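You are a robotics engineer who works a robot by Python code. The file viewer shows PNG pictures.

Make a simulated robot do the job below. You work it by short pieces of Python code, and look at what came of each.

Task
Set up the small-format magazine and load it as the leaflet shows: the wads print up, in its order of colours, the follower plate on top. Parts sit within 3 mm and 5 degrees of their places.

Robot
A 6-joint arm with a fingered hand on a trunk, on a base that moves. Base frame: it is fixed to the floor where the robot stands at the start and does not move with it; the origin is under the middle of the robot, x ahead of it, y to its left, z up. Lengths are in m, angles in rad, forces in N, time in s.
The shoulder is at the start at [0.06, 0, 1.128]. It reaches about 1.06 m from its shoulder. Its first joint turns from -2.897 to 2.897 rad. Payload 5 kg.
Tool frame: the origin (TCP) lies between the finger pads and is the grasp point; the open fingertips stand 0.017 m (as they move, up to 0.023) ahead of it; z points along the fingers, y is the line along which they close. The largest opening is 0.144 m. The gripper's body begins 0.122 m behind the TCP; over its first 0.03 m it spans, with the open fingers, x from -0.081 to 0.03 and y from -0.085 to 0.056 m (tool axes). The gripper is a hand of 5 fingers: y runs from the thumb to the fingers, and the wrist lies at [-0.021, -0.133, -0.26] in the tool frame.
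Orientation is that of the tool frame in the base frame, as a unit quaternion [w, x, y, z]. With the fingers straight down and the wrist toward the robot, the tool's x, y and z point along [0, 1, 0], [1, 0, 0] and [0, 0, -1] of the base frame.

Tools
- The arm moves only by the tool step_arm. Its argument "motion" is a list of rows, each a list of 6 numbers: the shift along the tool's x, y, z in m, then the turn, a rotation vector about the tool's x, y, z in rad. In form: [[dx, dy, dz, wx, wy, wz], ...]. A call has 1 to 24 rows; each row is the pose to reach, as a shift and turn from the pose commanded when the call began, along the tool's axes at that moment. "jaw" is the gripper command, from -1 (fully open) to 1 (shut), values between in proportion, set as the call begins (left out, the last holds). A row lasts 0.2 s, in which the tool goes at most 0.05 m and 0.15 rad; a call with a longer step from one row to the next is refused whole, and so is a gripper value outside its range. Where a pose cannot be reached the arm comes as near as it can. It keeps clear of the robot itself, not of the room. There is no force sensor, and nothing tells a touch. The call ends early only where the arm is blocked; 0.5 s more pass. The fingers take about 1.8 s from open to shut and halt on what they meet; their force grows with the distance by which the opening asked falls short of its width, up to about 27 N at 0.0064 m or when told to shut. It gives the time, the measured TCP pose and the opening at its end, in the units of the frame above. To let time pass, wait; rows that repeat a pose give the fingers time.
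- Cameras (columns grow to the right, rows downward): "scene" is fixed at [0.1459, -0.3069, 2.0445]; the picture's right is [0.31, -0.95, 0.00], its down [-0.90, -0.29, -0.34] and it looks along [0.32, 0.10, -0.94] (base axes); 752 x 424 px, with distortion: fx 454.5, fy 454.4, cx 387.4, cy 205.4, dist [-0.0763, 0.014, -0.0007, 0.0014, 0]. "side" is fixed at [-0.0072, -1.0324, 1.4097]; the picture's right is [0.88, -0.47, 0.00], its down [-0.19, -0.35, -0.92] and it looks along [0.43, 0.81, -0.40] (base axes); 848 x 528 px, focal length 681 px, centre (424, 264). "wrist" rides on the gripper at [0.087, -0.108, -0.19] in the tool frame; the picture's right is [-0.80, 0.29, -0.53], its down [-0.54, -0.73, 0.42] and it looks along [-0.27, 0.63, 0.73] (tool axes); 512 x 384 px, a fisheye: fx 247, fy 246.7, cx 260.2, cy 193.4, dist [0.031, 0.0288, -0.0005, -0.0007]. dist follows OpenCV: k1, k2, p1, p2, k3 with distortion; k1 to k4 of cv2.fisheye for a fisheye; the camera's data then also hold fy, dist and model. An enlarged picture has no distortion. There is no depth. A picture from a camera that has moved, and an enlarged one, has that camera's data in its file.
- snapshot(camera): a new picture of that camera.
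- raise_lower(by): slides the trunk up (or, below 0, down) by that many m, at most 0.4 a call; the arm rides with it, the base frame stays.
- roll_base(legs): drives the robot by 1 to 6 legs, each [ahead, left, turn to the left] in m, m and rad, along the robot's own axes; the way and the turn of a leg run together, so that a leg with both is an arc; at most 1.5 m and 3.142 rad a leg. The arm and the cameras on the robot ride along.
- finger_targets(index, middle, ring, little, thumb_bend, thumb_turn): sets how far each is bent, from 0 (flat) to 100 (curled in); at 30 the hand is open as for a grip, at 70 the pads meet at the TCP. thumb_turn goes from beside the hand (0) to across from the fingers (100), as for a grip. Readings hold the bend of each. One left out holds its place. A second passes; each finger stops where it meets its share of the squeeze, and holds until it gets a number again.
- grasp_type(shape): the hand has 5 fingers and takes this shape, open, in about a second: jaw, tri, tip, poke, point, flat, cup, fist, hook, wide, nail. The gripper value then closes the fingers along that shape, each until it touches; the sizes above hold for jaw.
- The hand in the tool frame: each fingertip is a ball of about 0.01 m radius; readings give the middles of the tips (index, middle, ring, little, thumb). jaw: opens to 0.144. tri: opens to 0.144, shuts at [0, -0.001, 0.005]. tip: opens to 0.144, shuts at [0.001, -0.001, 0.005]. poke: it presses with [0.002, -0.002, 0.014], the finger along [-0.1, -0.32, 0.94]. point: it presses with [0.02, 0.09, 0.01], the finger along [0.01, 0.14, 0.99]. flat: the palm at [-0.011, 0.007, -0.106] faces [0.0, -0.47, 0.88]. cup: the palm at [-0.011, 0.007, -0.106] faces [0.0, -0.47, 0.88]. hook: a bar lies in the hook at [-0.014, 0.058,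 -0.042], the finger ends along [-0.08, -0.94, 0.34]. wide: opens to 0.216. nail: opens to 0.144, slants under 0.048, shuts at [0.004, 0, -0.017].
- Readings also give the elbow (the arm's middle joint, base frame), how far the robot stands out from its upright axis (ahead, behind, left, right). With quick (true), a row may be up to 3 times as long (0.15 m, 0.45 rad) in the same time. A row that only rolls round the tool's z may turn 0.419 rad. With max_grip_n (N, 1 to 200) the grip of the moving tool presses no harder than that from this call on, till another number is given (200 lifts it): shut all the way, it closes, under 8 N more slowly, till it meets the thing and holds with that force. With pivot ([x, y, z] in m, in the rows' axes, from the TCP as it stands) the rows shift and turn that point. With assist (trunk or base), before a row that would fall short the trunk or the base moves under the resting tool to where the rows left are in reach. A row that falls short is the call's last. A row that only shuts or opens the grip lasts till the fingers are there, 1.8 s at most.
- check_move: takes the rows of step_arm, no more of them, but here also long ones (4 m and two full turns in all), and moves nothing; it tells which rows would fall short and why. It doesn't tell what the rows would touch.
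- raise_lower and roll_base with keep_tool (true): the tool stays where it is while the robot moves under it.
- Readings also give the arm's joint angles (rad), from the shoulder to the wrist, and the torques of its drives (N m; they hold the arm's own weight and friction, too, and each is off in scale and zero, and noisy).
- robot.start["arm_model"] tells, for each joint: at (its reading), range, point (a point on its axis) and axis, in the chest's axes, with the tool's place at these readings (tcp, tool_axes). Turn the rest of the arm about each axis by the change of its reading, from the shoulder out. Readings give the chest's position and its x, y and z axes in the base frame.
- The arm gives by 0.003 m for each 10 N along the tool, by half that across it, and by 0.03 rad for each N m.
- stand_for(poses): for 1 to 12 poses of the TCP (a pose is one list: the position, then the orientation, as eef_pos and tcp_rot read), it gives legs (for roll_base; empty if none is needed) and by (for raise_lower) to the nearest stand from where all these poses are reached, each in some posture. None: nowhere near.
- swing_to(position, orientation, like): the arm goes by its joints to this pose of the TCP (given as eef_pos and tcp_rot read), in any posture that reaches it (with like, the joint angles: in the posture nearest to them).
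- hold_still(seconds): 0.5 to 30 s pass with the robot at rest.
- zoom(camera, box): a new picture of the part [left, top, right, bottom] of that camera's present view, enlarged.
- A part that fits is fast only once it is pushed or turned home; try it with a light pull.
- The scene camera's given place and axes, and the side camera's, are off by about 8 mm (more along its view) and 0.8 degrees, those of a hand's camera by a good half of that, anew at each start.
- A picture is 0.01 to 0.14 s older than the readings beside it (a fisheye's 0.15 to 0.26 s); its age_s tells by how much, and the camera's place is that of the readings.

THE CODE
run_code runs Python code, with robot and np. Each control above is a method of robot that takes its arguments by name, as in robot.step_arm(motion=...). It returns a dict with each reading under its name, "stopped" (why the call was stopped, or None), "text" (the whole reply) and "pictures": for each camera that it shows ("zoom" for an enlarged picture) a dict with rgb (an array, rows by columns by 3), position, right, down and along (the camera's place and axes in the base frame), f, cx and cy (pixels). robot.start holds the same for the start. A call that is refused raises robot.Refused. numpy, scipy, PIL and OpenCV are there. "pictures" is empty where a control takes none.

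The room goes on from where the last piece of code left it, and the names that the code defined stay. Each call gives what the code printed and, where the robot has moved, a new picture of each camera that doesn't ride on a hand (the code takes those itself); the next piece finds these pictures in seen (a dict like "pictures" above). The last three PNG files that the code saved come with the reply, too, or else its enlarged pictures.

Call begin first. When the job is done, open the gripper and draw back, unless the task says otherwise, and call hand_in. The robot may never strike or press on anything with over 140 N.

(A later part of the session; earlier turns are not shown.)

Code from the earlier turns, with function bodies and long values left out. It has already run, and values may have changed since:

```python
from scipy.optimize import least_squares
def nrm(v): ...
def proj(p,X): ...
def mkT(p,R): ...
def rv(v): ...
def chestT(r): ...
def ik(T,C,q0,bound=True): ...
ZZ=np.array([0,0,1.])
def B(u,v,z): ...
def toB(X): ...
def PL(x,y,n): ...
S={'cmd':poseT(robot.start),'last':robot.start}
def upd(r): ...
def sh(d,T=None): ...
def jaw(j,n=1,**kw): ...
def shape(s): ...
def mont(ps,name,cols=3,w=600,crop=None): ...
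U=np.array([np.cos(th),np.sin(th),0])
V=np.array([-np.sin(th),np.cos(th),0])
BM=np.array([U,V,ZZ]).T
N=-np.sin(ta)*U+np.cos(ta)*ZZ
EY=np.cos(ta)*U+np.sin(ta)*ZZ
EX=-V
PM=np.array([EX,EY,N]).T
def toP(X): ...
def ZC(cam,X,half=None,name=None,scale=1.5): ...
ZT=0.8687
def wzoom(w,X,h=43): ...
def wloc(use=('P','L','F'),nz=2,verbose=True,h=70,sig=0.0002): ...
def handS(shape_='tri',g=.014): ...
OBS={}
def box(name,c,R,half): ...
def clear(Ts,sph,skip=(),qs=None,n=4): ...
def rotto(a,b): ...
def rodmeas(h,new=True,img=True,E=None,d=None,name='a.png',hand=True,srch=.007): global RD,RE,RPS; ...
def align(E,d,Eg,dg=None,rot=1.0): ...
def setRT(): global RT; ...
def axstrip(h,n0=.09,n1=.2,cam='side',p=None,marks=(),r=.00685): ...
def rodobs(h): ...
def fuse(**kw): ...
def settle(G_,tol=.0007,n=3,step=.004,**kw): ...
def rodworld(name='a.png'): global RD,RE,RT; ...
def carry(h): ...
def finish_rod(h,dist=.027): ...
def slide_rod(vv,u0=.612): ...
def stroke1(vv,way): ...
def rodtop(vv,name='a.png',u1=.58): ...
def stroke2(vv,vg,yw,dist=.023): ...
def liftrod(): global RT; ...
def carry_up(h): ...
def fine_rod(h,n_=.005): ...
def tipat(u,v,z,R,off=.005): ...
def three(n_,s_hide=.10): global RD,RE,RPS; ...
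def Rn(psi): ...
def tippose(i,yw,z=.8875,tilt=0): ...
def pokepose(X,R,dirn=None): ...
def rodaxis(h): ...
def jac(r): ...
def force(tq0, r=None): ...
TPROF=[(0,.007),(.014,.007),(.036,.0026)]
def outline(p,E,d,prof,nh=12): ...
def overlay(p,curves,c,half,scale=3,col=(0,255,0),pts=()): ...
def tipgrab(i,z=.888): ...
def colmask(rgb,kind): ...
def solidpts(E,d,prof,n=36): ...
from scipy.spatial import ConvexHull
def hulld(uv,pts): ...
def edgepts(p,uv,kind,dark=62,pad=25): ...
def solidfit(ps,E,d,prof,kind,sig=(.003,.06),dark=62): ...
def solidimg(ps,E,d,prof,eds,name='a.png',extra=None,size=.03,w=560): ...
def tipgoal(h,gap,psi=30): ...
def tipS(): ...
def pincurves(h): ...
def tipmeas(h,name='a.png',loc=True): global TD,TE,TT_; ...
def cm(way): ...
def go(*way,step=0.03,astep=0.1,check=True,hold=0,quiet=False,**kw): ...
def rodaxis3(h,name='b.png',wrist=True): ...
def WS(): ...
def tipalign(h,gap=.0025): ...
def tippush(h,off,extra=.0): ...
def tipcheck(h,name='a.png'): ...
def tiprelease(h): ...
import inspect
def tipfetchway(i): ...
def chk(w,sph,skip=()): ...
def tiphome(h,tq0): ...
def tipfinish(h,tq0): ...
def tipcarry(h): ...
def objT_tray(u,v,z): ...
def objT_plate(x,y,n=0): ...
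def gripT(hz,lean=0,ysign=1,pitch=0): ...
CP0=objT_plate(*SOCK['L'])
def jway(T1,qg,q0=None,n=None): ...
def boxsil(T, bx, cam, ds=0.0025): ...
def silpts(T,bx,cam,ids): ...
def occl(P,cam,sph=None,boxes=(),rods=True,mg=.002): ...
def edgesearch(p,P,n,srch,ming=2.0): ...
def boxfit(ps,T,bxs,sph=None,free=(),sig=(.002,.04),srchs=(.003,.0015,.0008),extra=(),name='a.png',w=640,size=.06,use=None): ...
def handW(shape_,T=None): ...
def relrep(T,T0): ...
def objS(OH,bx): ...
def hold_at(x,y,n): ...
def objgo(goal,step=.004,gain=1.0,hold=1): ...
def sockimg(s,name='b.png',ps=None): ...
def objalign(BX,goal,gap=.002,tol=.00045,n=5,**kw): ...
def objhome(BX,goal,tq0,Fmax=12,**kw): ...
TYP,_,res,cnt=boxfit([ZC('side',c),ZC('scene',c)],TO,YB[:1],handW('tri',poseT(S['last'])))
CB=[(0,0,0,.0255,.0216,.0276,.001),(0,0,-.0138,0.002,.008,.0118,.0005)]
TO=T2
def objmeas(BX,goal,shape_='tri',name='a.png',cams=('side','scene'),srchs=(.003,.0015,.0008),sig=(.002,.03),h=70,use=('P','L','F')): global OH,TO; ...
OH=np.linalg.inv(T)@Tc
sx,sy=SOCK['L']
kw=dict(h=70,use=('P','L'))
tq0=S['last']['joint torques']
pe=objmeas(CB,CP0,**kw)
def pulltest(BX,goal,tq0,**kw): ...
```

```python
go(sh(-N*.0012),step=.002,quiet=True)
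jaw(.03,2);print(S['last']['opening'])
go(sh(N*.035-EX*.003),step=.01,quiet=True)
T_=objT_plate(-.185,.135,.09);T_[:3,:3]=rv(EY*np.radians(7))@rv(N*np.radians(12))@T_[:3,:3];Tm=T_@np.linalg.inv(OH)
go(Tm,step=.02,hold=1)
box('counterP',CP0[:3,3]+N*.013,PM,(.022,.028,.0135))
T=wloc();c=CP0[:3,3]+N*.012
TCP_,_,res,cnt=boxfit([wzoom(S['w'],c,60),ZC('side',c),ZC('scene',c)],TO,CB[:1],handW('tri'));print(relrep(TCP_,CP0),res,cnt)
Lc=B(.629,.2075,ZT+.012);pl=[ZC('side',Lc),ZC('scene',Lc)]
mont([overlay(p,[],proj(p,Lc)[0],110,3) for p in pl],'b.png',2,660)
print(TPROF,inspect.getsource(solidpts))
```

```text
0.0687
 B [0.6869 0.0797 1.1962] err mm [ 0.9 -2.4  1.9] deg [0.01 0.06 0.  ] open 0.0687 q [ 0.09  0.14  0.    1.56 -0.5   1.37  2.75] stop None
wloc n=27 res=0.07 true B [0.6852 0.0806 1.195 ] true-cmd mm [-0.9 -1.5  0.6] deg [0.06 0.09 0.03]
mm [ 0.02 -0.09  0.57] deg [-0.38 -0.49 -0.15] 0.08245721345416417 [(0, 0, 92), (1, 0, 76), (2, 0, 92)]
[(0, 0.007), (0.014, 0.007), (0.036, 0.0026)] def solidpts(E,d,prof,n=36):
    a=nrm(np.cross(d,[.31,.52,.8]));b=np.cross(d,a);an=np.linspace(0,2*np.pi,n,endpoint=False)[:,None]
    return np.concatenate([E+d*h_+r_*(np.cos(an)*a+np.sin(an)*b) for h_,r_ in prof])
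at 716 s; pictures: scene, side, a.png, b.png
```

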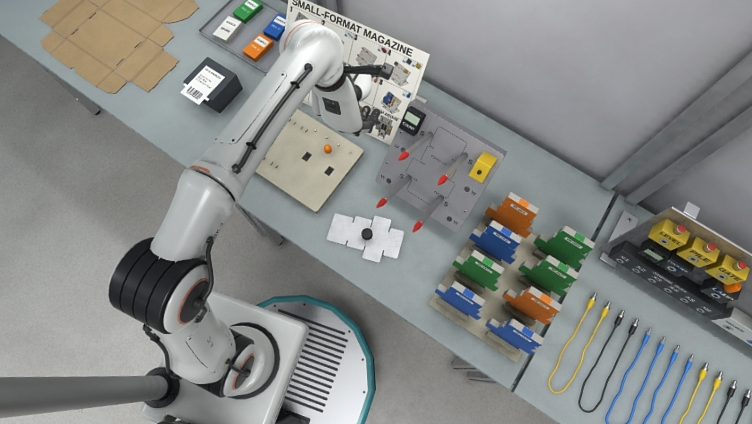

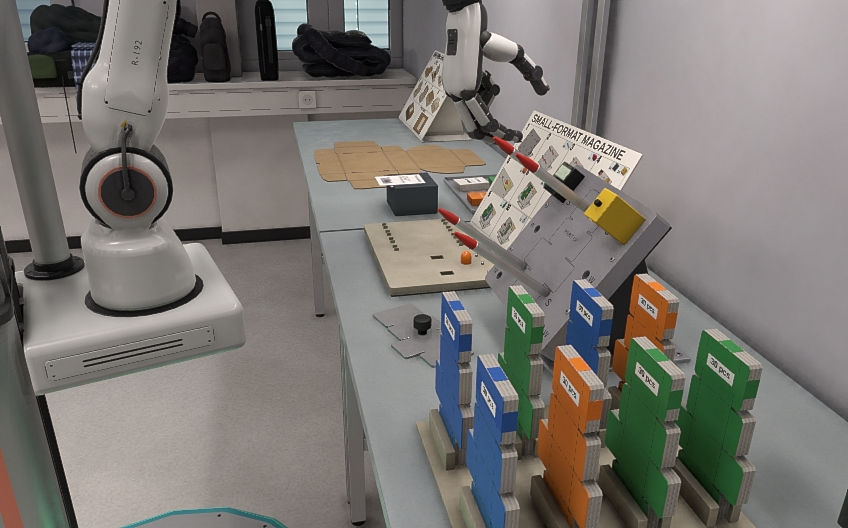

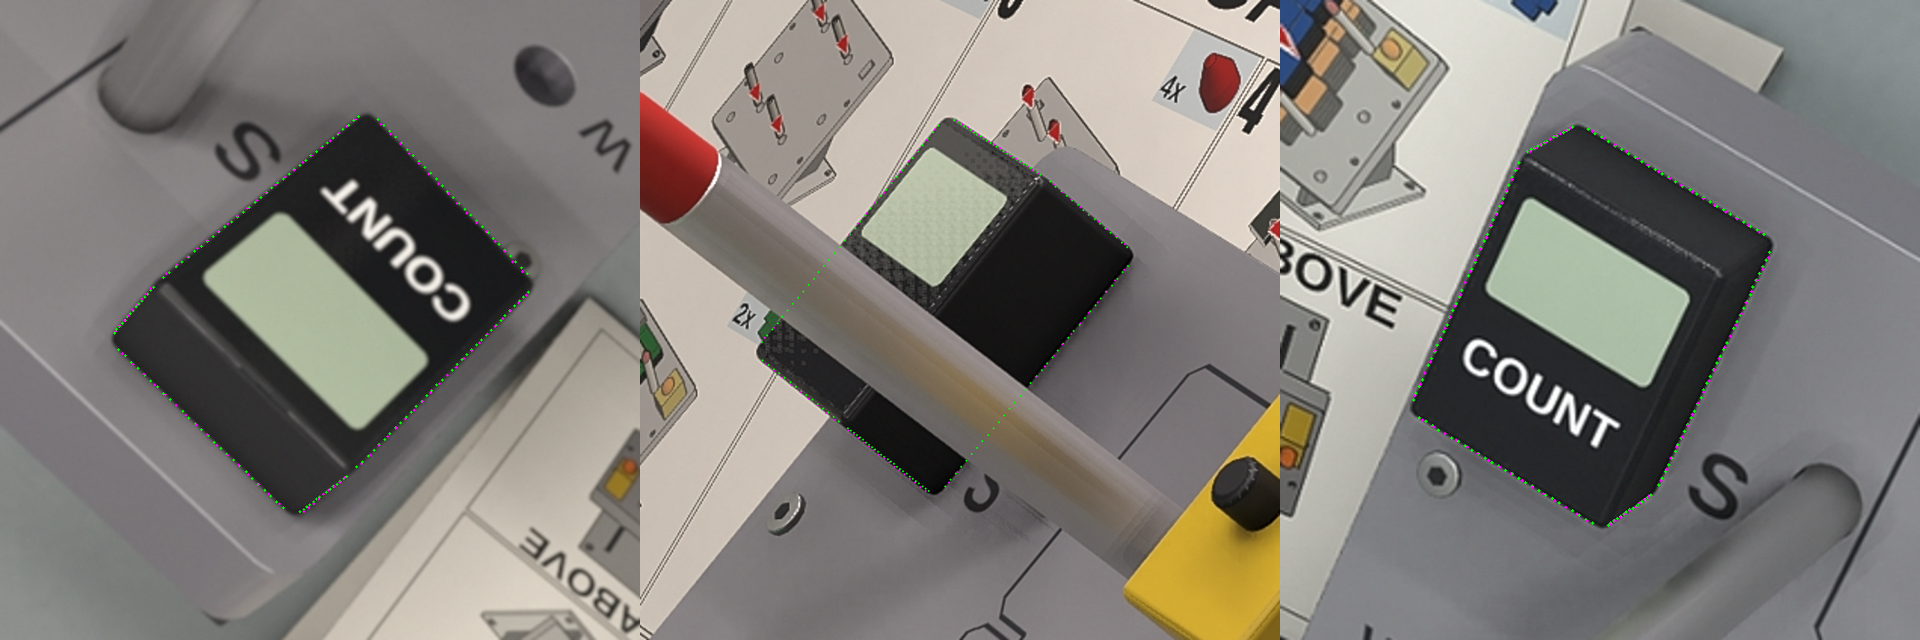

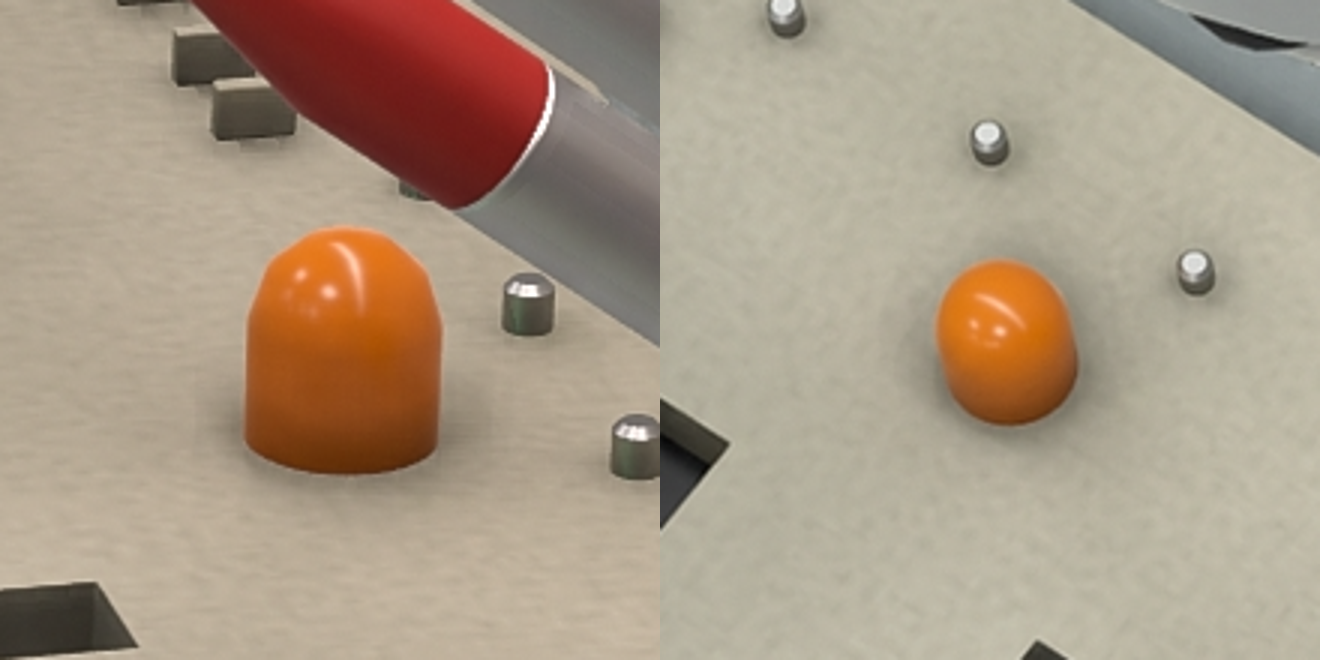

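```python
def lprof(x): return [(0,x[0]),(x[1],x[0]),(x[2],x[3]),(x[4],x[5]),(x[6],.0005)]
x0=np.array([.011,.015,.021,.0095,.025,.005,.0262]);E0=B(.629,.2075,ZT)
eds=[edgepts(p,proj(p,solidpts(E0,ZZ,lprof(x0))),'orange',0) for p in pl]
def f(x):
    X=solidpts(E0+BM@np.r_[x[7:9],0],ZZ,lprof(x[:7]));r=[]
    for p,(P,ok) in zip(pl,eds): r.append(hulld(proj(p,X),P)*np.linalg.norm(E0-p['position'])/p['f']/.0003)
    return np.concatenate(r+[(x[:7]-x0)/.003])
s=least_squares(f,np.r_[x0,0,0],loss='soft_l1',f_scale=.7,x_scale=.001);LPROF=lprof(s.x[:7]);LE=E0+BM@np.r_[s.x[7:9],0];print(np.round(LPROF,4),toB(LE).round(4))
solidimg(pl,LE,ZZ,LPROF,eds,'a.png',size=.022)
PINB=TYP[:3,3]+TYP[:3,2]*.062;print(toP(PINB))
def lampT(E,R,a,lean,hz=.0135): return mkT(E,R@rv(np.array([0,0,np.radians(a)])))@gripT(hz,lean,-1)
Cc=chestT(S['last'])
for lean in (16,22,28):
  for a in (-45,-30,-15,0,15,30,45):
    T_=lampT(PINB,PM,a,lean);q,e=ik(T_,Cc,[0.82,0.56,0,1.21,-0.09,1.71,1.65])
    print(lean,a,q.round(2),round(e,4),[(c[0],float(c[1])) for c in clear([sh(N*k,T_) for k in (0,.015,.03)],handS('tip',.032),('yellowP',),n=2)])
```

```text
[[0.     0.0105]
 [0.0139 0.0105]
 [0.0193 0.009 ]
 [0.0228 0.0057]
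 [0.0251 0.0005]] [0.6299 0.2055 0.8687]
[0.1014 0.079  0.0619]
16 -45 [0.94 0.4  0.   1.53 0.37 1.61 2.14] 0.0 [('Rur', -16.1), ('Tur', -15.8)]
16 -30 [0.89 0.39 0.   1.47 0.2  1.6  2.06] 0.0 [('Tur', -16.3), ('Rur', -10.3)]
16 -15 [0.83 0.38 0.   1.44 0.04 1.56 1.98] 0.0 [('Tur', -11.7), ('Rur', -7.7)]
16 0 [ 0.77  0.35  0.    1.44 -0.11  1.5   1.92] 0.0 [('Tur', -3.9), ('Rur', -1.7)]
16 15 [ 0.71  0.31  0.    1.47 -0.24  1.4   1.87] 0.0 [('Tur', 1.4), ('Rur', 2.9)]
16 30 [ 0.65  0.27  0.    1.54 -0.38  1.29  1.85] 0.0 [('Tur', 6.5), ('Rur', 11.4)]
16 45 [ 0.59  0.22  0.    1.62 -0.53  1.15  1.85] 0.0 [('Tur', 9.4), ('Rur', 19.5)]
22 -45 [0.97 0.43 0.   1.52 0.41 1.67 1.99] 0.0 [('Tur', -15.4), ('Rur', -9.1)]
22 -30 [0.92 0.43 0.   1.45 0.23 1.68 1.91] 0.0 [('Tur', -12.7), ('Rur', -5.4)]
22 -15 [0.87 0.43 0.   1.39 0.06 1.66 1.83] 0.0 [('Tur', -2.6), ('Rur', 1.2)]
22 0 [ 0.81  0.41  0.    1.37 -0.09  1.61  1.77] 0.0 [('Tur', 4.9), ('Rur', 7.4)]
22 15 [ 0.75  0.37  0.    1.39 -0.24  1.53  1.71] 0.0 [('Tur', 9.6), ('Rur', 11.6)]
22 30 [ 0.68  0.33  0.    1.44 -0.37  1.42  1.68] 0.0 [('Tur', 15.9), ('Rur', 17.8)]
22 45 [ 0.61  0.28  0.    1.51 -0.51  1.29  1.68] 0.0 [('Tur', 18.6), ('Rur', 25.2)]
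28 -45 [1.   0.47 0.   1.51 0.44 1.75 1.84] 0.0 [('Tur', -16.1), ('Rur', -3.7)]
28 -30 [0.95 0.49 0.   1.41 0.25 1.76 1.77] 0.0 [('Tur', -3.5), ('Rur', 2.4)]
28 -15 [0.9  0.48 0.   1.34 0.07 1.76 1.69] 0.0 [('Tur', 6.7), ('Rur', 10.3)]
28 0 [ 0.84  0.47  0.    1.3  -0.1   1.73  1.62] 0.0 [('Tur', 14.0), ('Rur', 16.7)]
28 15 [ 0.77  0.44  0.    1.29 -0.25  1.67  1.56] 0.0 [('Tur', 18.4), ('Rur', 20.6)]
28 30 [ 0.7   0.4   0.    1.33 -0.39  1.56  1.53] 0.0 [('Tur', 23.4), ('Rur', 25.3)]
28 45 [ 0.63  0.35  0.    1.4  -0.52  1.44  1.52] 0.0 [('Tur', 27.6), ('Rur', 27.6)]
at 716 s; pictures: a.png
```

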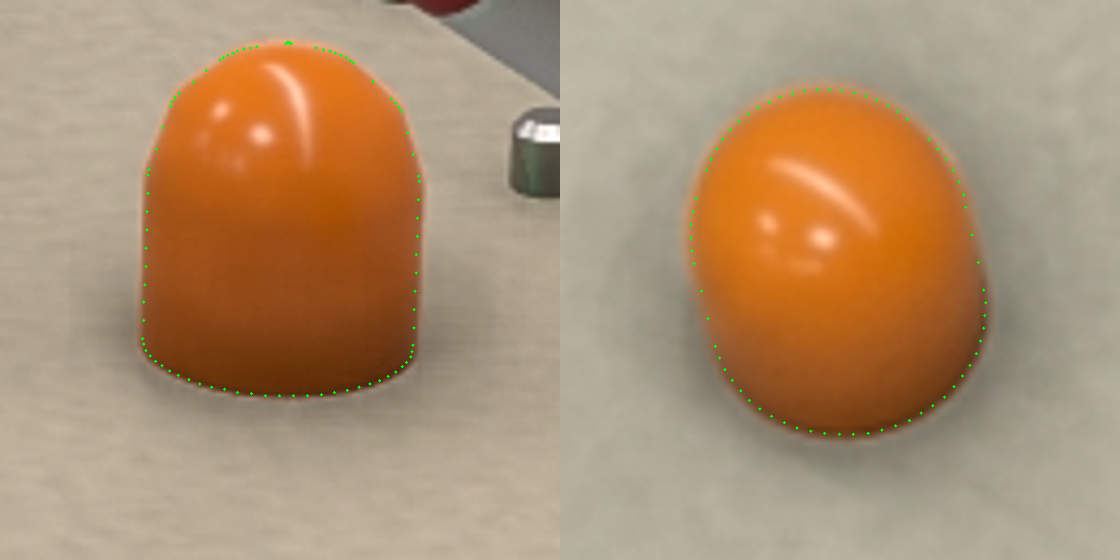

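```python
RT=np.c_[-V,U,ZZ]
for a in (0,30,60,90,120):
    T_=lampT(LE,RT,a,22);q,e=ik(T_,Cc,[0.0,0.85,0,1.26,-0.5,1.8,2.0])
    print(a,q.round(2),round(e,4),[(c[0],float(c[1])) for c in clear([sh(ZZ*k,T_) for k in (0,.03)],handS('tip',.034),('lamp','tray','table'),n=2)])
print([k for k in OBS])
```

```text
0 [ 0.12  1.03  0.    0.98 -0.36  2.18  2.34] 0.0 [('plate', -0.2), ('counterP', 10.9)]
30 [ 0.02  1.2   0.    0.67 -0.98  2.66  1.63] 0.0 [('leaflet', 19.5), ('plate', 78.6)]
60 [-0.09  1.23  0.    0.61 -1.33  2.71  1.15] 0.0 [('leaflet', -3.0), ('plate', 97.8)]
90 [-0.19  1.08  0.    0.89 -1.22  2.22  1.15] 0.0 [('leaflet', 18.1), ('plate', 115.5)]
120 [-0.27  0.88  0.    1.25 -1.17  1.73  1.16] 0.0 [('leaflet', 76.5), ('plate', 107.4)]
['table', 'wall', 'tray', 'plate', 'stand', 'leaflet', 'printer', 'lamp', 'wadA', 'wadwA', 'wadB', 'wadwB', 'wadC', 'wadwC', 'wadD', 'wadwD', 'wadE', 'wadwE', 'wadF', 'wadwF', 'wadG', 'wadwG', 'wadH', 'wadwH', 'knob', 'Rlr', 'Rll', 'Rur', 'Rul', 'Tlr', 'Tll', 'Tul', 'Tur', 'yellowP', 'counterP']
at 716 s; pictures: none, as the robot has not moved
```

```python
Gl=lampT(LE,RT,110,22,.0138);Gl=sh(-Gl[:3,:3]@np.array([.001,-.0015,0]),Gl)
w2,q2=jway(sh(ZZ*.09,Gl),[-0.25,0.9,0,1.2,-1.2,1.8,1.15]);print(q2.round(2))
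chk(w2+[Gl],handS('tip',.07),('lamp','tray','table'))
print(clear([S['cmd']],handS('tip',.144)))
```

```text
[-0.24  0.84  0.    1.09 -1.28  2.07  0.99]
reach True 51 51 [-0.24  0.95  0.    1.13 -1.18  1.89  1.16] min|q6| 1.38 max|q6| 2.07 min q4 1.09
    ('leaflet', np.float64(54.9), 50, [0.087, -0.108, -0.19])
    ('counterP', np.float64(72.3), 8, [0.001, 0.045, 0.006])
    ('plate', np.float64(80.1), 15, [0.001, 0.045, 0.006])
    ('Rul', np.float64(86.9), 0, [0.014, 0.055, -0.052])
q2min 0.16 q7 0.99 2.71
[('counterP', np.float64(77.0), 0, [0.001, 0.082, 0.006]), ('Rul', np.float64(80.8), 0, [0.014, 0.077, -0.052]), ('Tul', np.float64(81.3), 0, [0.014, 0.077, -0.052]), ('plate', np.float64(97.4), 0, [0.001, 0.082, 0.006])]
at 716 s; pictures: none, as the robot has not moved
```

```python
shape('tip');jaw(.54,1,max_grip_n=6)
go(*w2,step=.04,astep=.14,quiet=True)
go(sh(ZZ*.035,Gl),step=.015,hold=1);T=fuse();print(S['last']['opening'],S['last']['fingertips'])
pl=[ZC('side',LE+ZZ*.012),wzoom(S['w'],LE+ZZ*.012,43)]
E_,d_,eds=solidfit(pl,LE,ZZ,LPROF,'orange',dark=30);print(toB(E_).round(4),toB(d_).round(3));solidimg(pl,E_,d_,LPROF,eds,'b.png',size=.04)
go(sh(ZZ*.012,Gl),step=.008,quiet=True);T=settle(sh(ZZ*.002,Gl),tol=.0008,n=3,step=.003)
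go(Gl,step=.002,hold=1,quiet=True);T=wloc()
pl=[ZC('side',LE+ZZ*.012),wzoom(S['w'],LE+ZZ*.012,43)]
E_,d_,eds=solidfit(pl,LE,ZZ,LPROF,'orange',dark=30);solidimg(pl,E_,d_,LPROF,eds,'a.png',size=.04)
print('lamp grip point in tool',(T[:3,:3].T@(LE+ZZ*.0138-T[:3,3])).round(4))
```

```text
B [0.63   0.2029 0.923 ] err mm [-1.3 -1.6  0.5] deg [ 0.06  0.17 -0.31] open 0.0344 q [-0.24  0.9   0.    1.12 -1.21  1.96  1.1 ] stop None
wloc n=7 res=0.04 true B [0.631  0.2033 0.9213] true-cmd mm [-0.3 -1.2 -1.2] deg [ 0.03  0.13 -0.34]
0.0344 [[0.0, 0.0272, 0.0064], [-0.012, -0.0054, -0.0669], [-0.0349, -0.0107, -0.0781], [-0.0521, -0.0116, -0.0878], [0.0001, -0.028, 0.0038]]
[0.6304 0.2061 0.8683] [-0.017 -0.014  1.   ]
settle [ 0.5 -0.8 -0.9] deg [-0.02  0.18  0.16] | read [-0.1 -1.5 -0.9]
settle [-0.5  0.6  0.4] deg [-0.02  0.14  0.17] | read [-1.9 -0.3  0.7]
wloc n=5 res=0.07 true B [0.6327 0.2051 0.8883] true-cmd mm [1.4 0.7 0.8] deg [-0.26 -0.52  0.17]
lamp grip point in tool [-0.0002 -0.0014  0.0063]
at 731 s; pictures: scene, side, b.png, a.png
```

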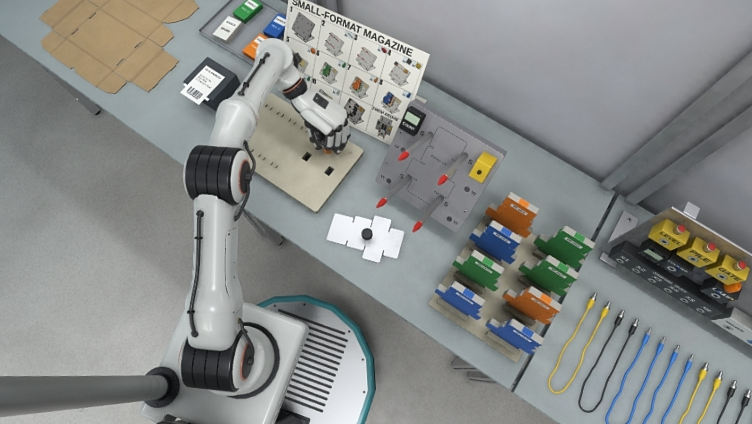

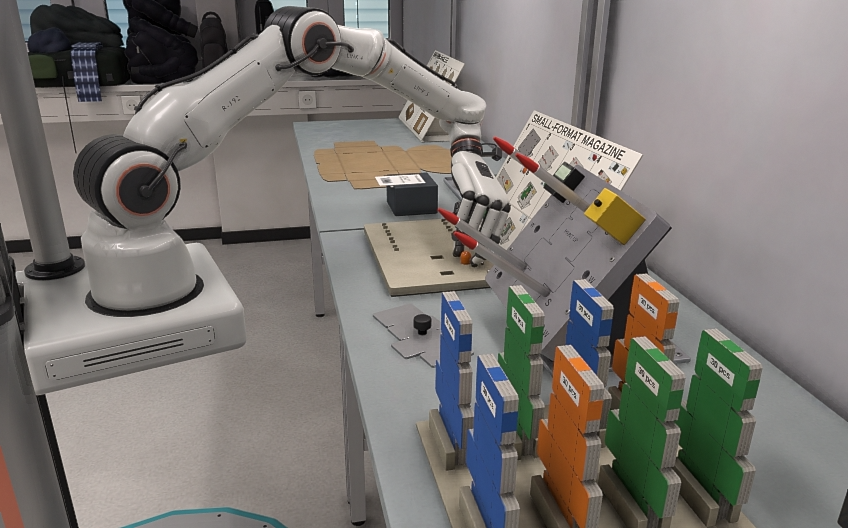

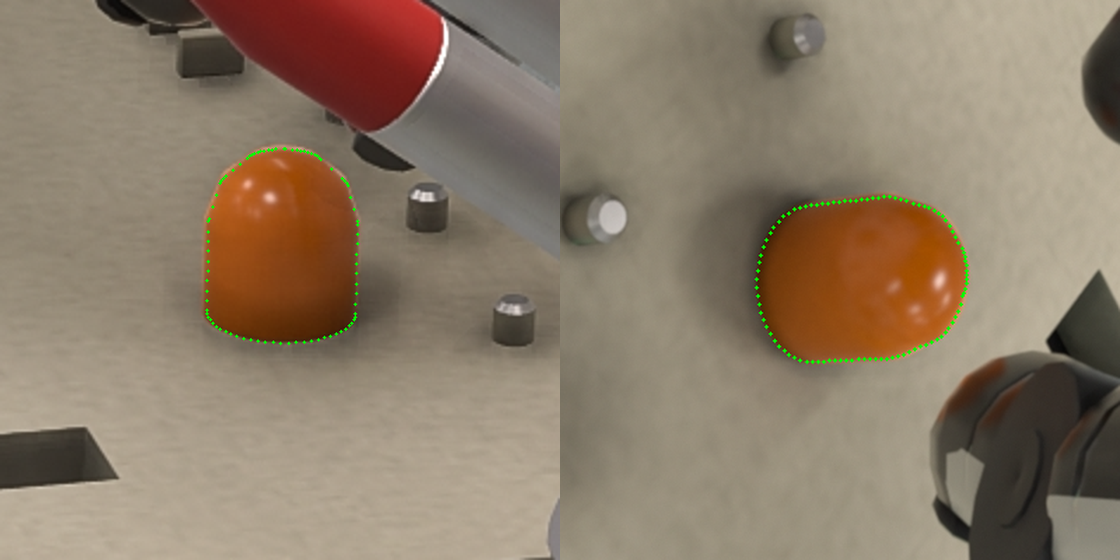

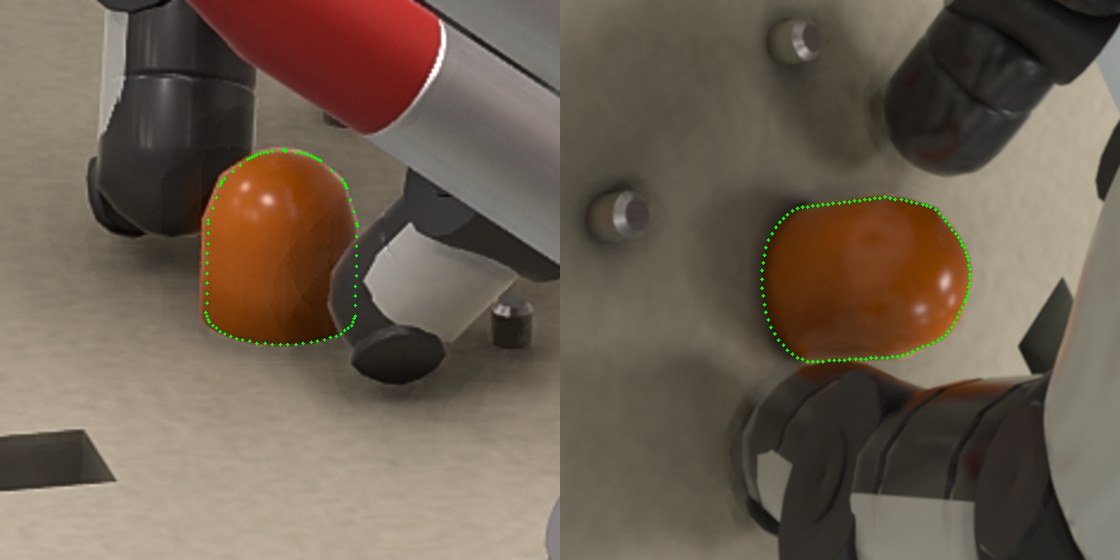

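```python
tq0=S['last']['joint torques']
go(sh(-ZZ*.002-S['cmd'][:3,0]*.0005),step=.001,hold=1,quiet=True);print(toB(force(tq0)).round(1));T=wloc()
print('lamp grip point in tool',(T[:3,:3].T@(LE+ZZ*.0138-T[:3,3])).round(4))
r=jaw(1,2,max_grip_n=6);print(r['opening'],r['fingertips'][0],r['fingertips'][4])
T=wloc(verbose=False);LT_=(T[:3,:3].T@(LE-T[:3,3]),T[:3,:3].T@ZZ);print(LT_)
def lampmeas(name='a.png',use=('P','L','F'),cams=('side',),goal=None):
    global LEc,LDc,LT_
    T=wloc(use=use,verbose=False);E=T[:3,3]+T[:3,:3]@LT_[0];d=T[:3,:3]@LT_[1]
    ps=[ZC(k,E+d*.01) for k in cams]+[wzoom(S['w'],E+d*.005,43)]
    LEc,LDc,eds=solidfit(ps,E,d,LPROF,'orange',dark=55);LT_=(T[:3,:3].T@(LEc-T[:3,3]),T[:3,:3].T@LDc)
    print('lamp in tool',LT_[0].round(4),LT_[1].round(3),[int(e[1].sum()) for e in eds])
    solidimg(ps,LEc,LDc,LPROF,eds,name,(lambda p:[proj(p,solidpts(goal[0],goal[1],[(0,.004),(.0085,.004)],24))]) if goal else None,size=.035)
    if goal:
        off=(LEc-goal[0])@PM;print('   base to seat',(off*1000).round(2),'tilt',np.degrees(((LDc-goal[1])@PM)[:2]).round(1));return off
lampmeas('b.png')
go(sh(ZZ*.006),step=.002,hold=1,quiet=True);lampmeas();print(toB(LEc).round(4))
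```

```text
[-1.2 -0.3 -5. ]
wloc n=5 res=0.08 true B [0.6328 0.2054 0.8881] true-cmd mm [1.9 1.1 2.4] deg [-0.03 -0.55  0.13]
lamp grip point in tool [-0.0004 -0.0011  0.0062]
0.0129 [0.0016, 0.0208, 0.0065] [-0.0002, -0.0193, 0.0046]
(array([ 0.0047, -0.0021,  0.0189]), array([-0.3685,  0.013 , -0.9295]))
lamp in tool [0.0065 0.0008 0.0185] [-0.408 -0.015 -0.913] [48, 51]
lamp in tool [0.0074 0.0002 0.0194] [-0.435  0.071 -0.898] [37, 59]
[0.6317 0.2054 0.8714]
at 735 s; pictures: scene, side, b.png, a.png
```

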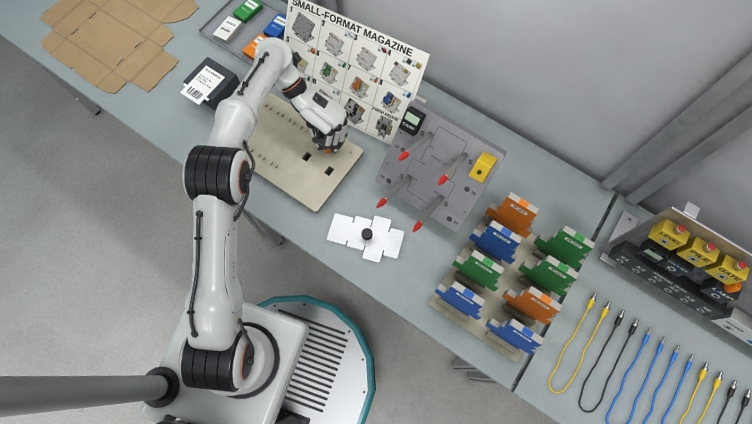

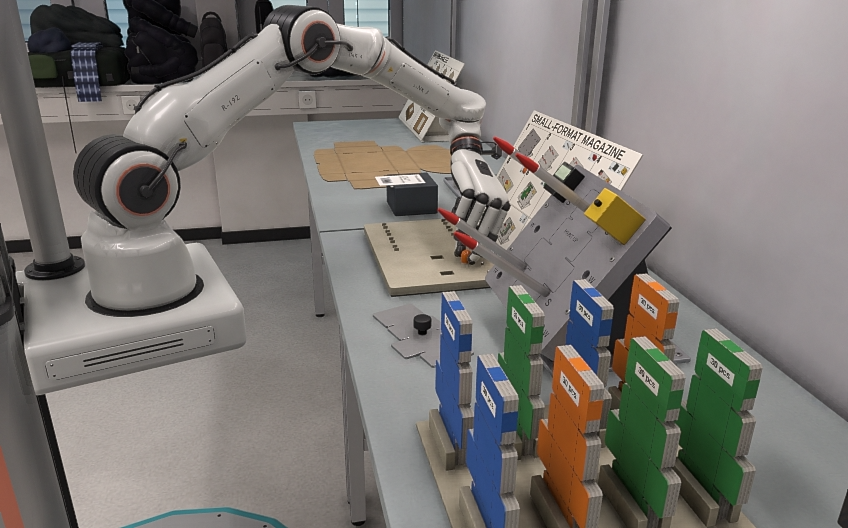

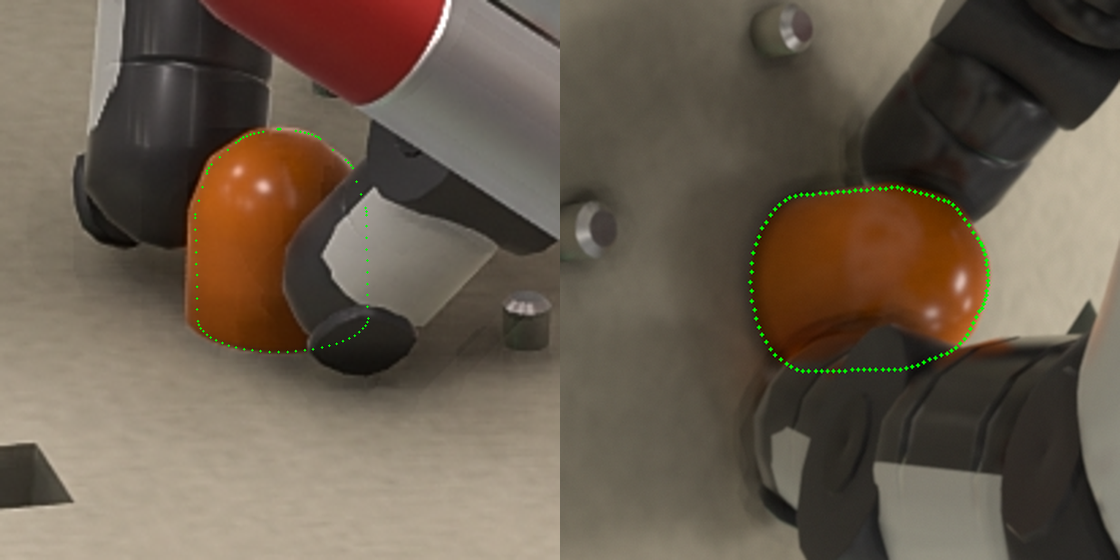

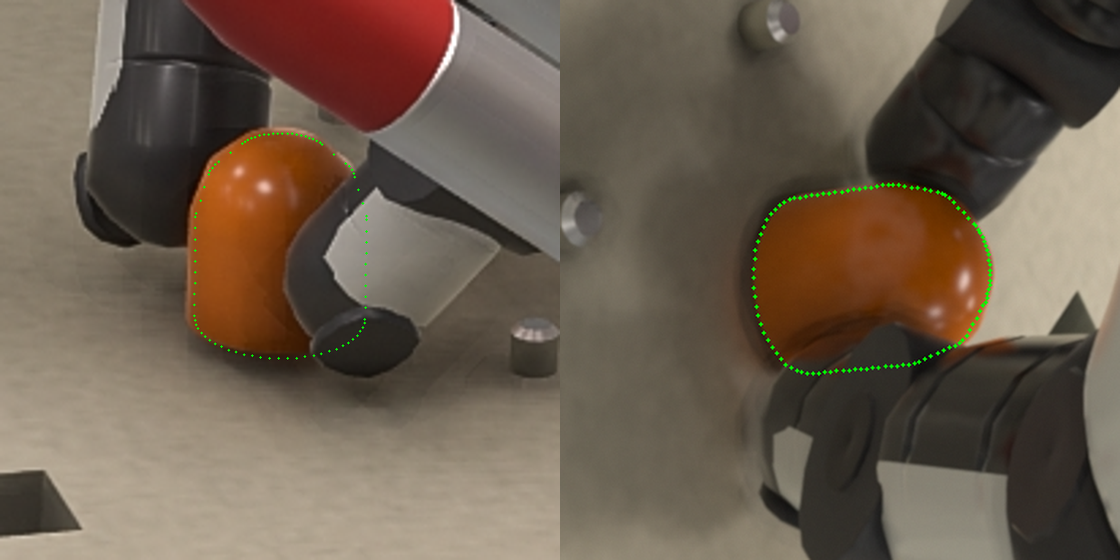

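```python
def revsil(E,d,prof,p,n=90):
    # silhouette points of a convex solid of revolution, as (h,r,angle)
    a=nrm(np.cross(d,[.31,.52,.8]));b=np.cross(d,a);an=np.linspace(0,2*np.pi,n,endpoint=False)
    L=np.array([(h_,r_*np.cos(t),r_*np.sin(t)) for h_,r_ in prof for t in an]);X=E+L@np.array([d,a,b])
    uv=proj(p,X);hv=ConvexHull(uv).vertices;P=[];Nn=[];cam=np.array(p['position']);c=X.mean(0)
    for i,j in zip(hv,np.roll(hv,-1)):
        e=X[j]-X[i];l=np.linalg.norm(e);m=max(1,int(l/.001))
        nn=nrm(np.cross(e,X[i]-cam));nn*=np.sign(nn@(X[i]-c))
        for t in (np.arange(m)+.5)/m: P.append(X[i]+e*t);Nn.append(nn)
    return np.array(P),np.array(Nn)
def revfit(ps,E,d,prof,sph=None,srchs=(.002,.0012,.0008),sig=(.002,.08),freeprof=False,rods=True,ming=1.5):
    E0,d0=E,d;prof0=np.array(prof);a=nrm(np.cross(d,[.31,.52,.8]));b=np.cross(d,a);x=np.zeros(5+(prof0.size if freeprof else 0))
    def par(x):
        pr=prof0.copy()
        if freeprof: pr=pr+x[5:].reshape(-1,2);pr[0,0]=0;pr[0,1]=pr[1,1]
        return E0+x[:3],nrm(d0+a*x[3]+b*x[4]),[tuple(k) for k in pr]
    for sr in srchs:
        E,d,pr=par(x);obs=[]
        for p in ps:
            P,n=revsil(E,d,pr,p);Q,ok=edgesearch(p,P,n,sr,ming);ok&=~occl(P,np.array(p['position']),sph,rods=rods,mg=-.0005);obs.append(proj(p,Q[ok]) if ok.any() else np.zeros((0,2)))
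        def f(x):
            E,d,pr=par(x);X=solidpts(E,d,pr,60);r=[]
            for p,uv in zip(ps,obs):
                if len(uv): r.append(hulld(proj(p,X),uv)*np.linalg.norm(E-p['position'])/p['f']/.0003)
            return np.concatenate(r+[x[:3]/sig[0],x[3:5]/sig[1],x[5:]/.001])
        s=least_squares(f,x,loss='cauchy',f_scale=max(.7,sr/.0012),x_scale=[.001]*3+[.03]*2+[.001]*(len(x)-5));x=s.x
    return par(x)+([(o,np.ones(len(o),bool)) for o in obs],np.median(np.abs(s.fun[:-len(x)]))*.3)
def handW2():
    T=S['T'];ft=np.array(S['last']['fingertips']);s=handS('tip',S['last']['opening']+.005)[:-15].copy();s[:,:3]=s[:,:3]@T[:3,:3].T+T[:3,3];return s
LPROF=[(0,.0109),(.0139,.0109),(.0195,.0094),(.0232,.0058),(.0253,.0005)]
def lampmeas(name='a.png',use=('P','L','F'),cams=('side',),goal=None,freeprof=False):
    global LEc,LDc,LT_,LPROF
    T=wloc(use=use,verbose=False);E=T[:3,3]+T[:3,:3]@LT_[0];d=T[:3,:3]@LT_[1]
    ps=[ZC(k,E+d*.01) for k in cams]+[wzoom(S['w'],E+d*.005,43)]
    LEc,LDc,pr,eds,res=revfit(ps,E,d,LPROF,handW2(),freeprof=freeprof);LT_=(T[:3,:3].T@(LEc-T[:3,3]),T[:3,:3].T@LDc)
    if freeprof: print(np.round(pr,4))
    print('lamp in tool',LT_[0].round(4),LT_[1].round(3),[len(e[1]) for e in eds],round(res,3));S['ops']=ps
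    solidimg(ps,LEc,LDc,pr,eds,name,(lambda p:[proj(p,solidpts(goal[0],goal[1],[(0,.004),(.0085,.004)],24))]) if goal else None,size=.035)
    if goal:
        off=(LEc-goal[0])@PM;print('   base to seat',(off*1000).round(2),'tilt',np.degrees(((LDc-goal[1])@PM)[:2]).round(1));return off
go(sh(ZZ*.012),step=.002,hold=1,quiet=True);LT_=(np.array([.006,-.001,.019]),nrm(np.array([-.39,.01,-.92])));lampmeas();print(toB(LEc).round(4),S['last']['opening'])
```

```text
lamp in tool [0.0059 0.0014 0.0198] [-0.323 -0.044 -0.945] [60, 85] 0.117
[0.631  0.2037 0.8829] 0.0141
at 737 s; pictures: scene, side, a.png
```

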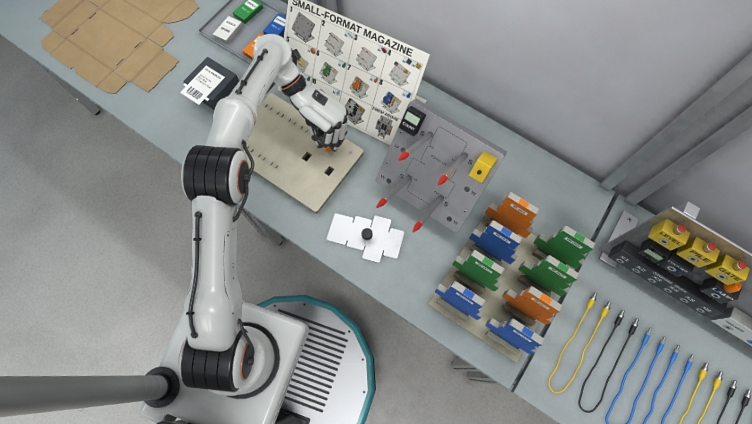

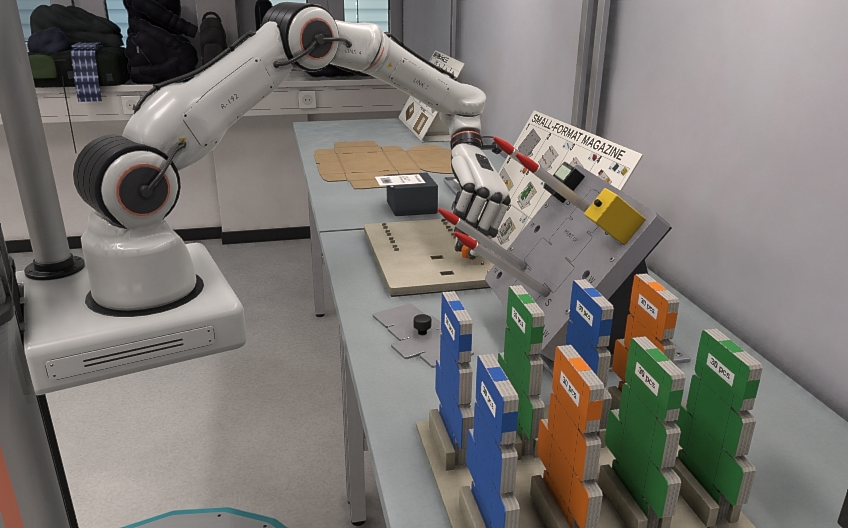

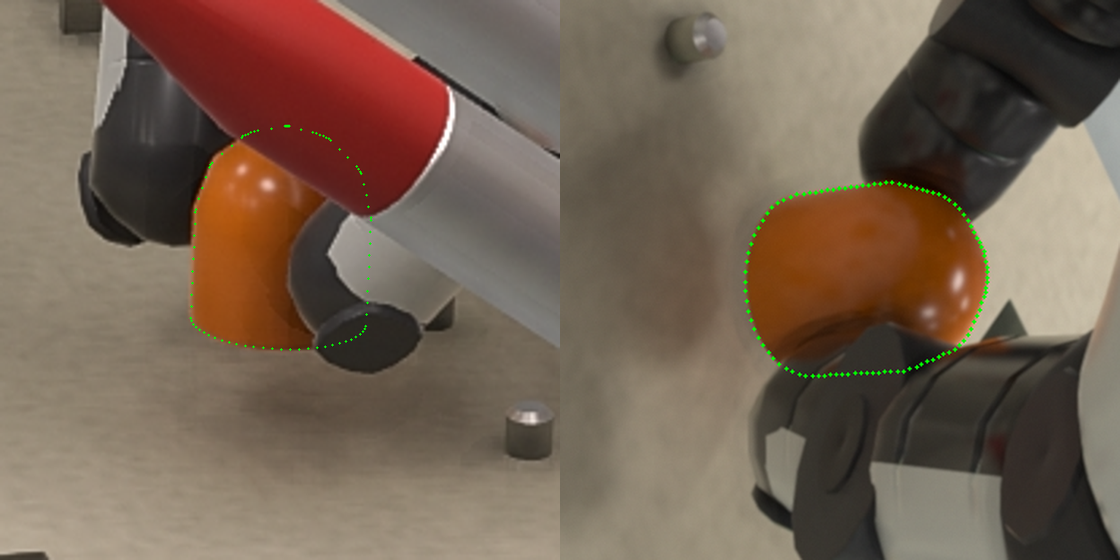

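```python
OBS.pop('lamp',None)
upd(robot.hold_still(seconds=2));lampmeas();print(S['last']['opening'])
PIN=(PINB,TYP[:3,2].copy())
def lampgoal(gap,dx=0,dy=0,a=35):
    R=lampT(PINB,PM,a,22)[:3,:3];R=rotto(R@LT_[1],PIN[1])@R;return mkT(PIN[0]+PIN[1]*gap+EX*dx+EY*dy-R@LT_[0],R)
spl=np.r_[handS('tip',.019),[np.r_[LT_[0]+LT_[1]*.01,.012]]]
A=sh(ZZ*.07);qA,_=ik(A,chestT(S['last']),S['last']['joint angles'])
w2,q2=jway(lampgoal(.15,-.25,.07),[0.2,0.1,0,1.5,-0.5,1.4,2.0],qA);print(q2.round(2))
wl=[A]+w2+[lampgoal(.15,.01,.07),lampgoal(.06,.01,.015),lampgoal(.025)]
chk(wl+[lampgoal(0)],spl,('tray','table','yellowP'))
```

```text
lamp in tool [0.0058 0.0014 0.0198] [-0.322 -0.042 -0.946] [60, 84] 0.119
0.0141
[ 0.16 -0.06  0.    1.56 -0.66  1.7   2.06]
reach True 63 63 [ 0.66  0.26  0.    1.54 -0.37  1.26  1.73] min|q6| 1.26 max|q6| 2.06 min q4 1.09
    ('Tur', np.float64(13.5), 62, [-0.058, -0.003, -0.084])
    ('Rur', np.float64(19.6), 62, [-0.059, 0.012, -0.066])
    ('plate', np.float64(59.9), 62, [0.003, 0.001, 0.01])
    ('Tul', np.float64(68.4), 37, [0.001, 0.02, 0.006])
q2min -0.07 q7 0.99 2.06
at 740 s; pictures: scene, side, a.png
```

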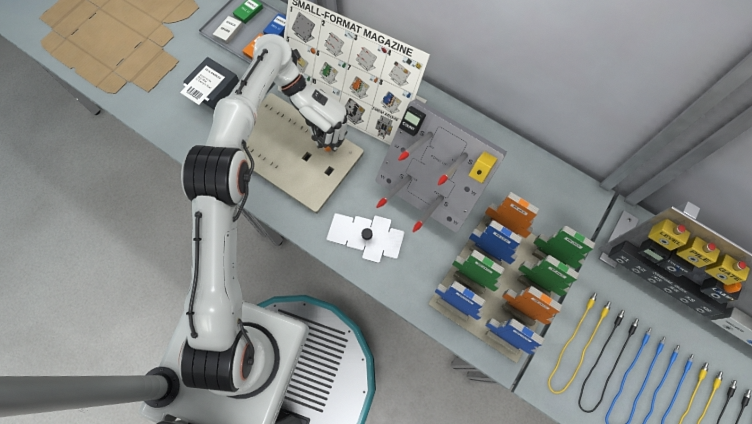

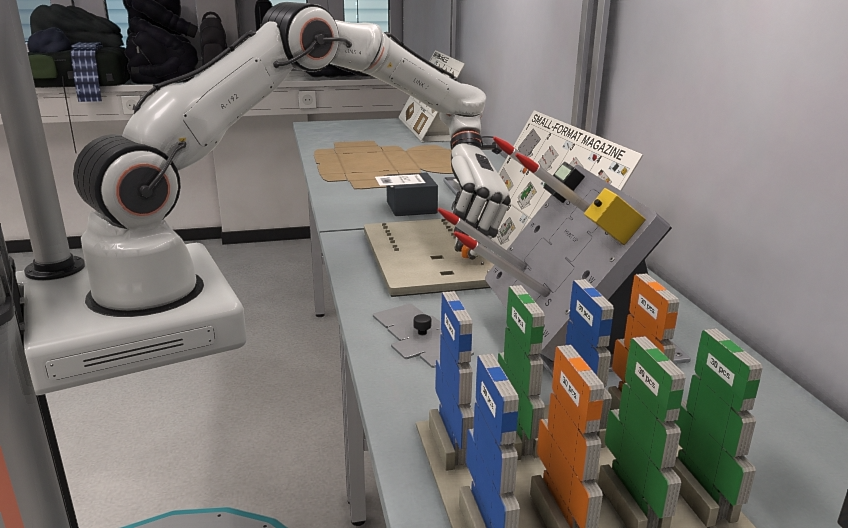

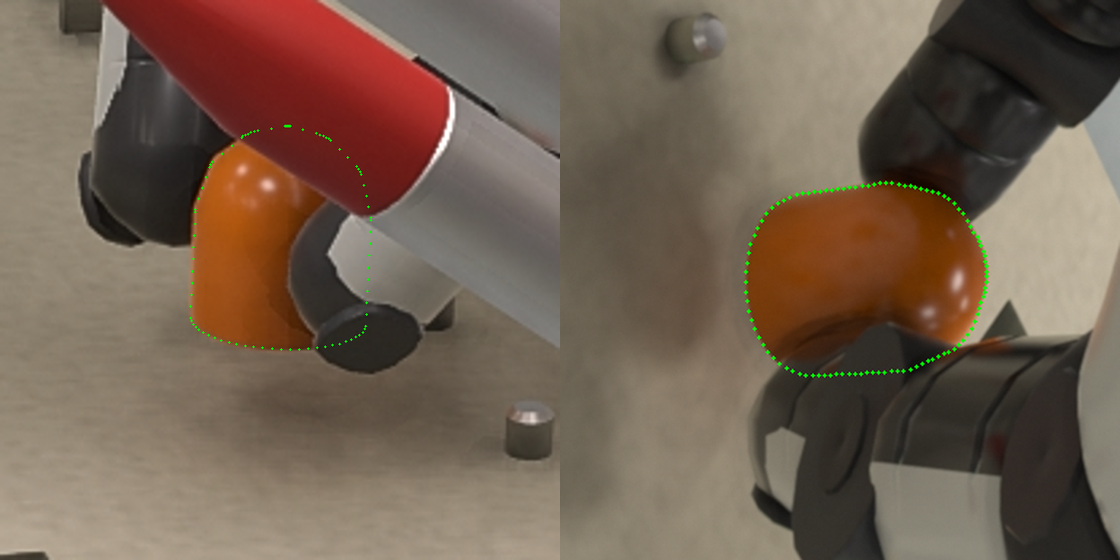

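```python
go(A,step=.012,quiet=True);go(*wl[1:-2],step=.03,astep=.1,quiet=True);go(*wl[-2:],step=.015,hold=1)
off=lampmeas(use=('P',),cams=('side','scene'),goal=PIN,freeprof=True);print(S['last']['opening'])
```

```text
B [ 0.6544 -0.2034  1.1508] err mm [-1.9 -0.6  0.9] deg [ 0.14 -0.29 -0.  ] open 0.0141 q [ 0.67  0.2   0.    1.59 -0.37  1.28  1.72] stop None
[[0.     0.0108]
 [0.0139 0.0108]
 [0.0187 0.0094]
 [0.0235 0.0051]
 [0.0253 0.0005]]
lamp in tool [0.0064 0.001  0.0198] [-0.364 -0.008 -0.932] [88, 0, 86] 0.056
   base to seat [ 0.12  0.3  26.55] tilt [-1.  -3.3]
0.0141
at 751 s; pictures: scene, side, a.png
```

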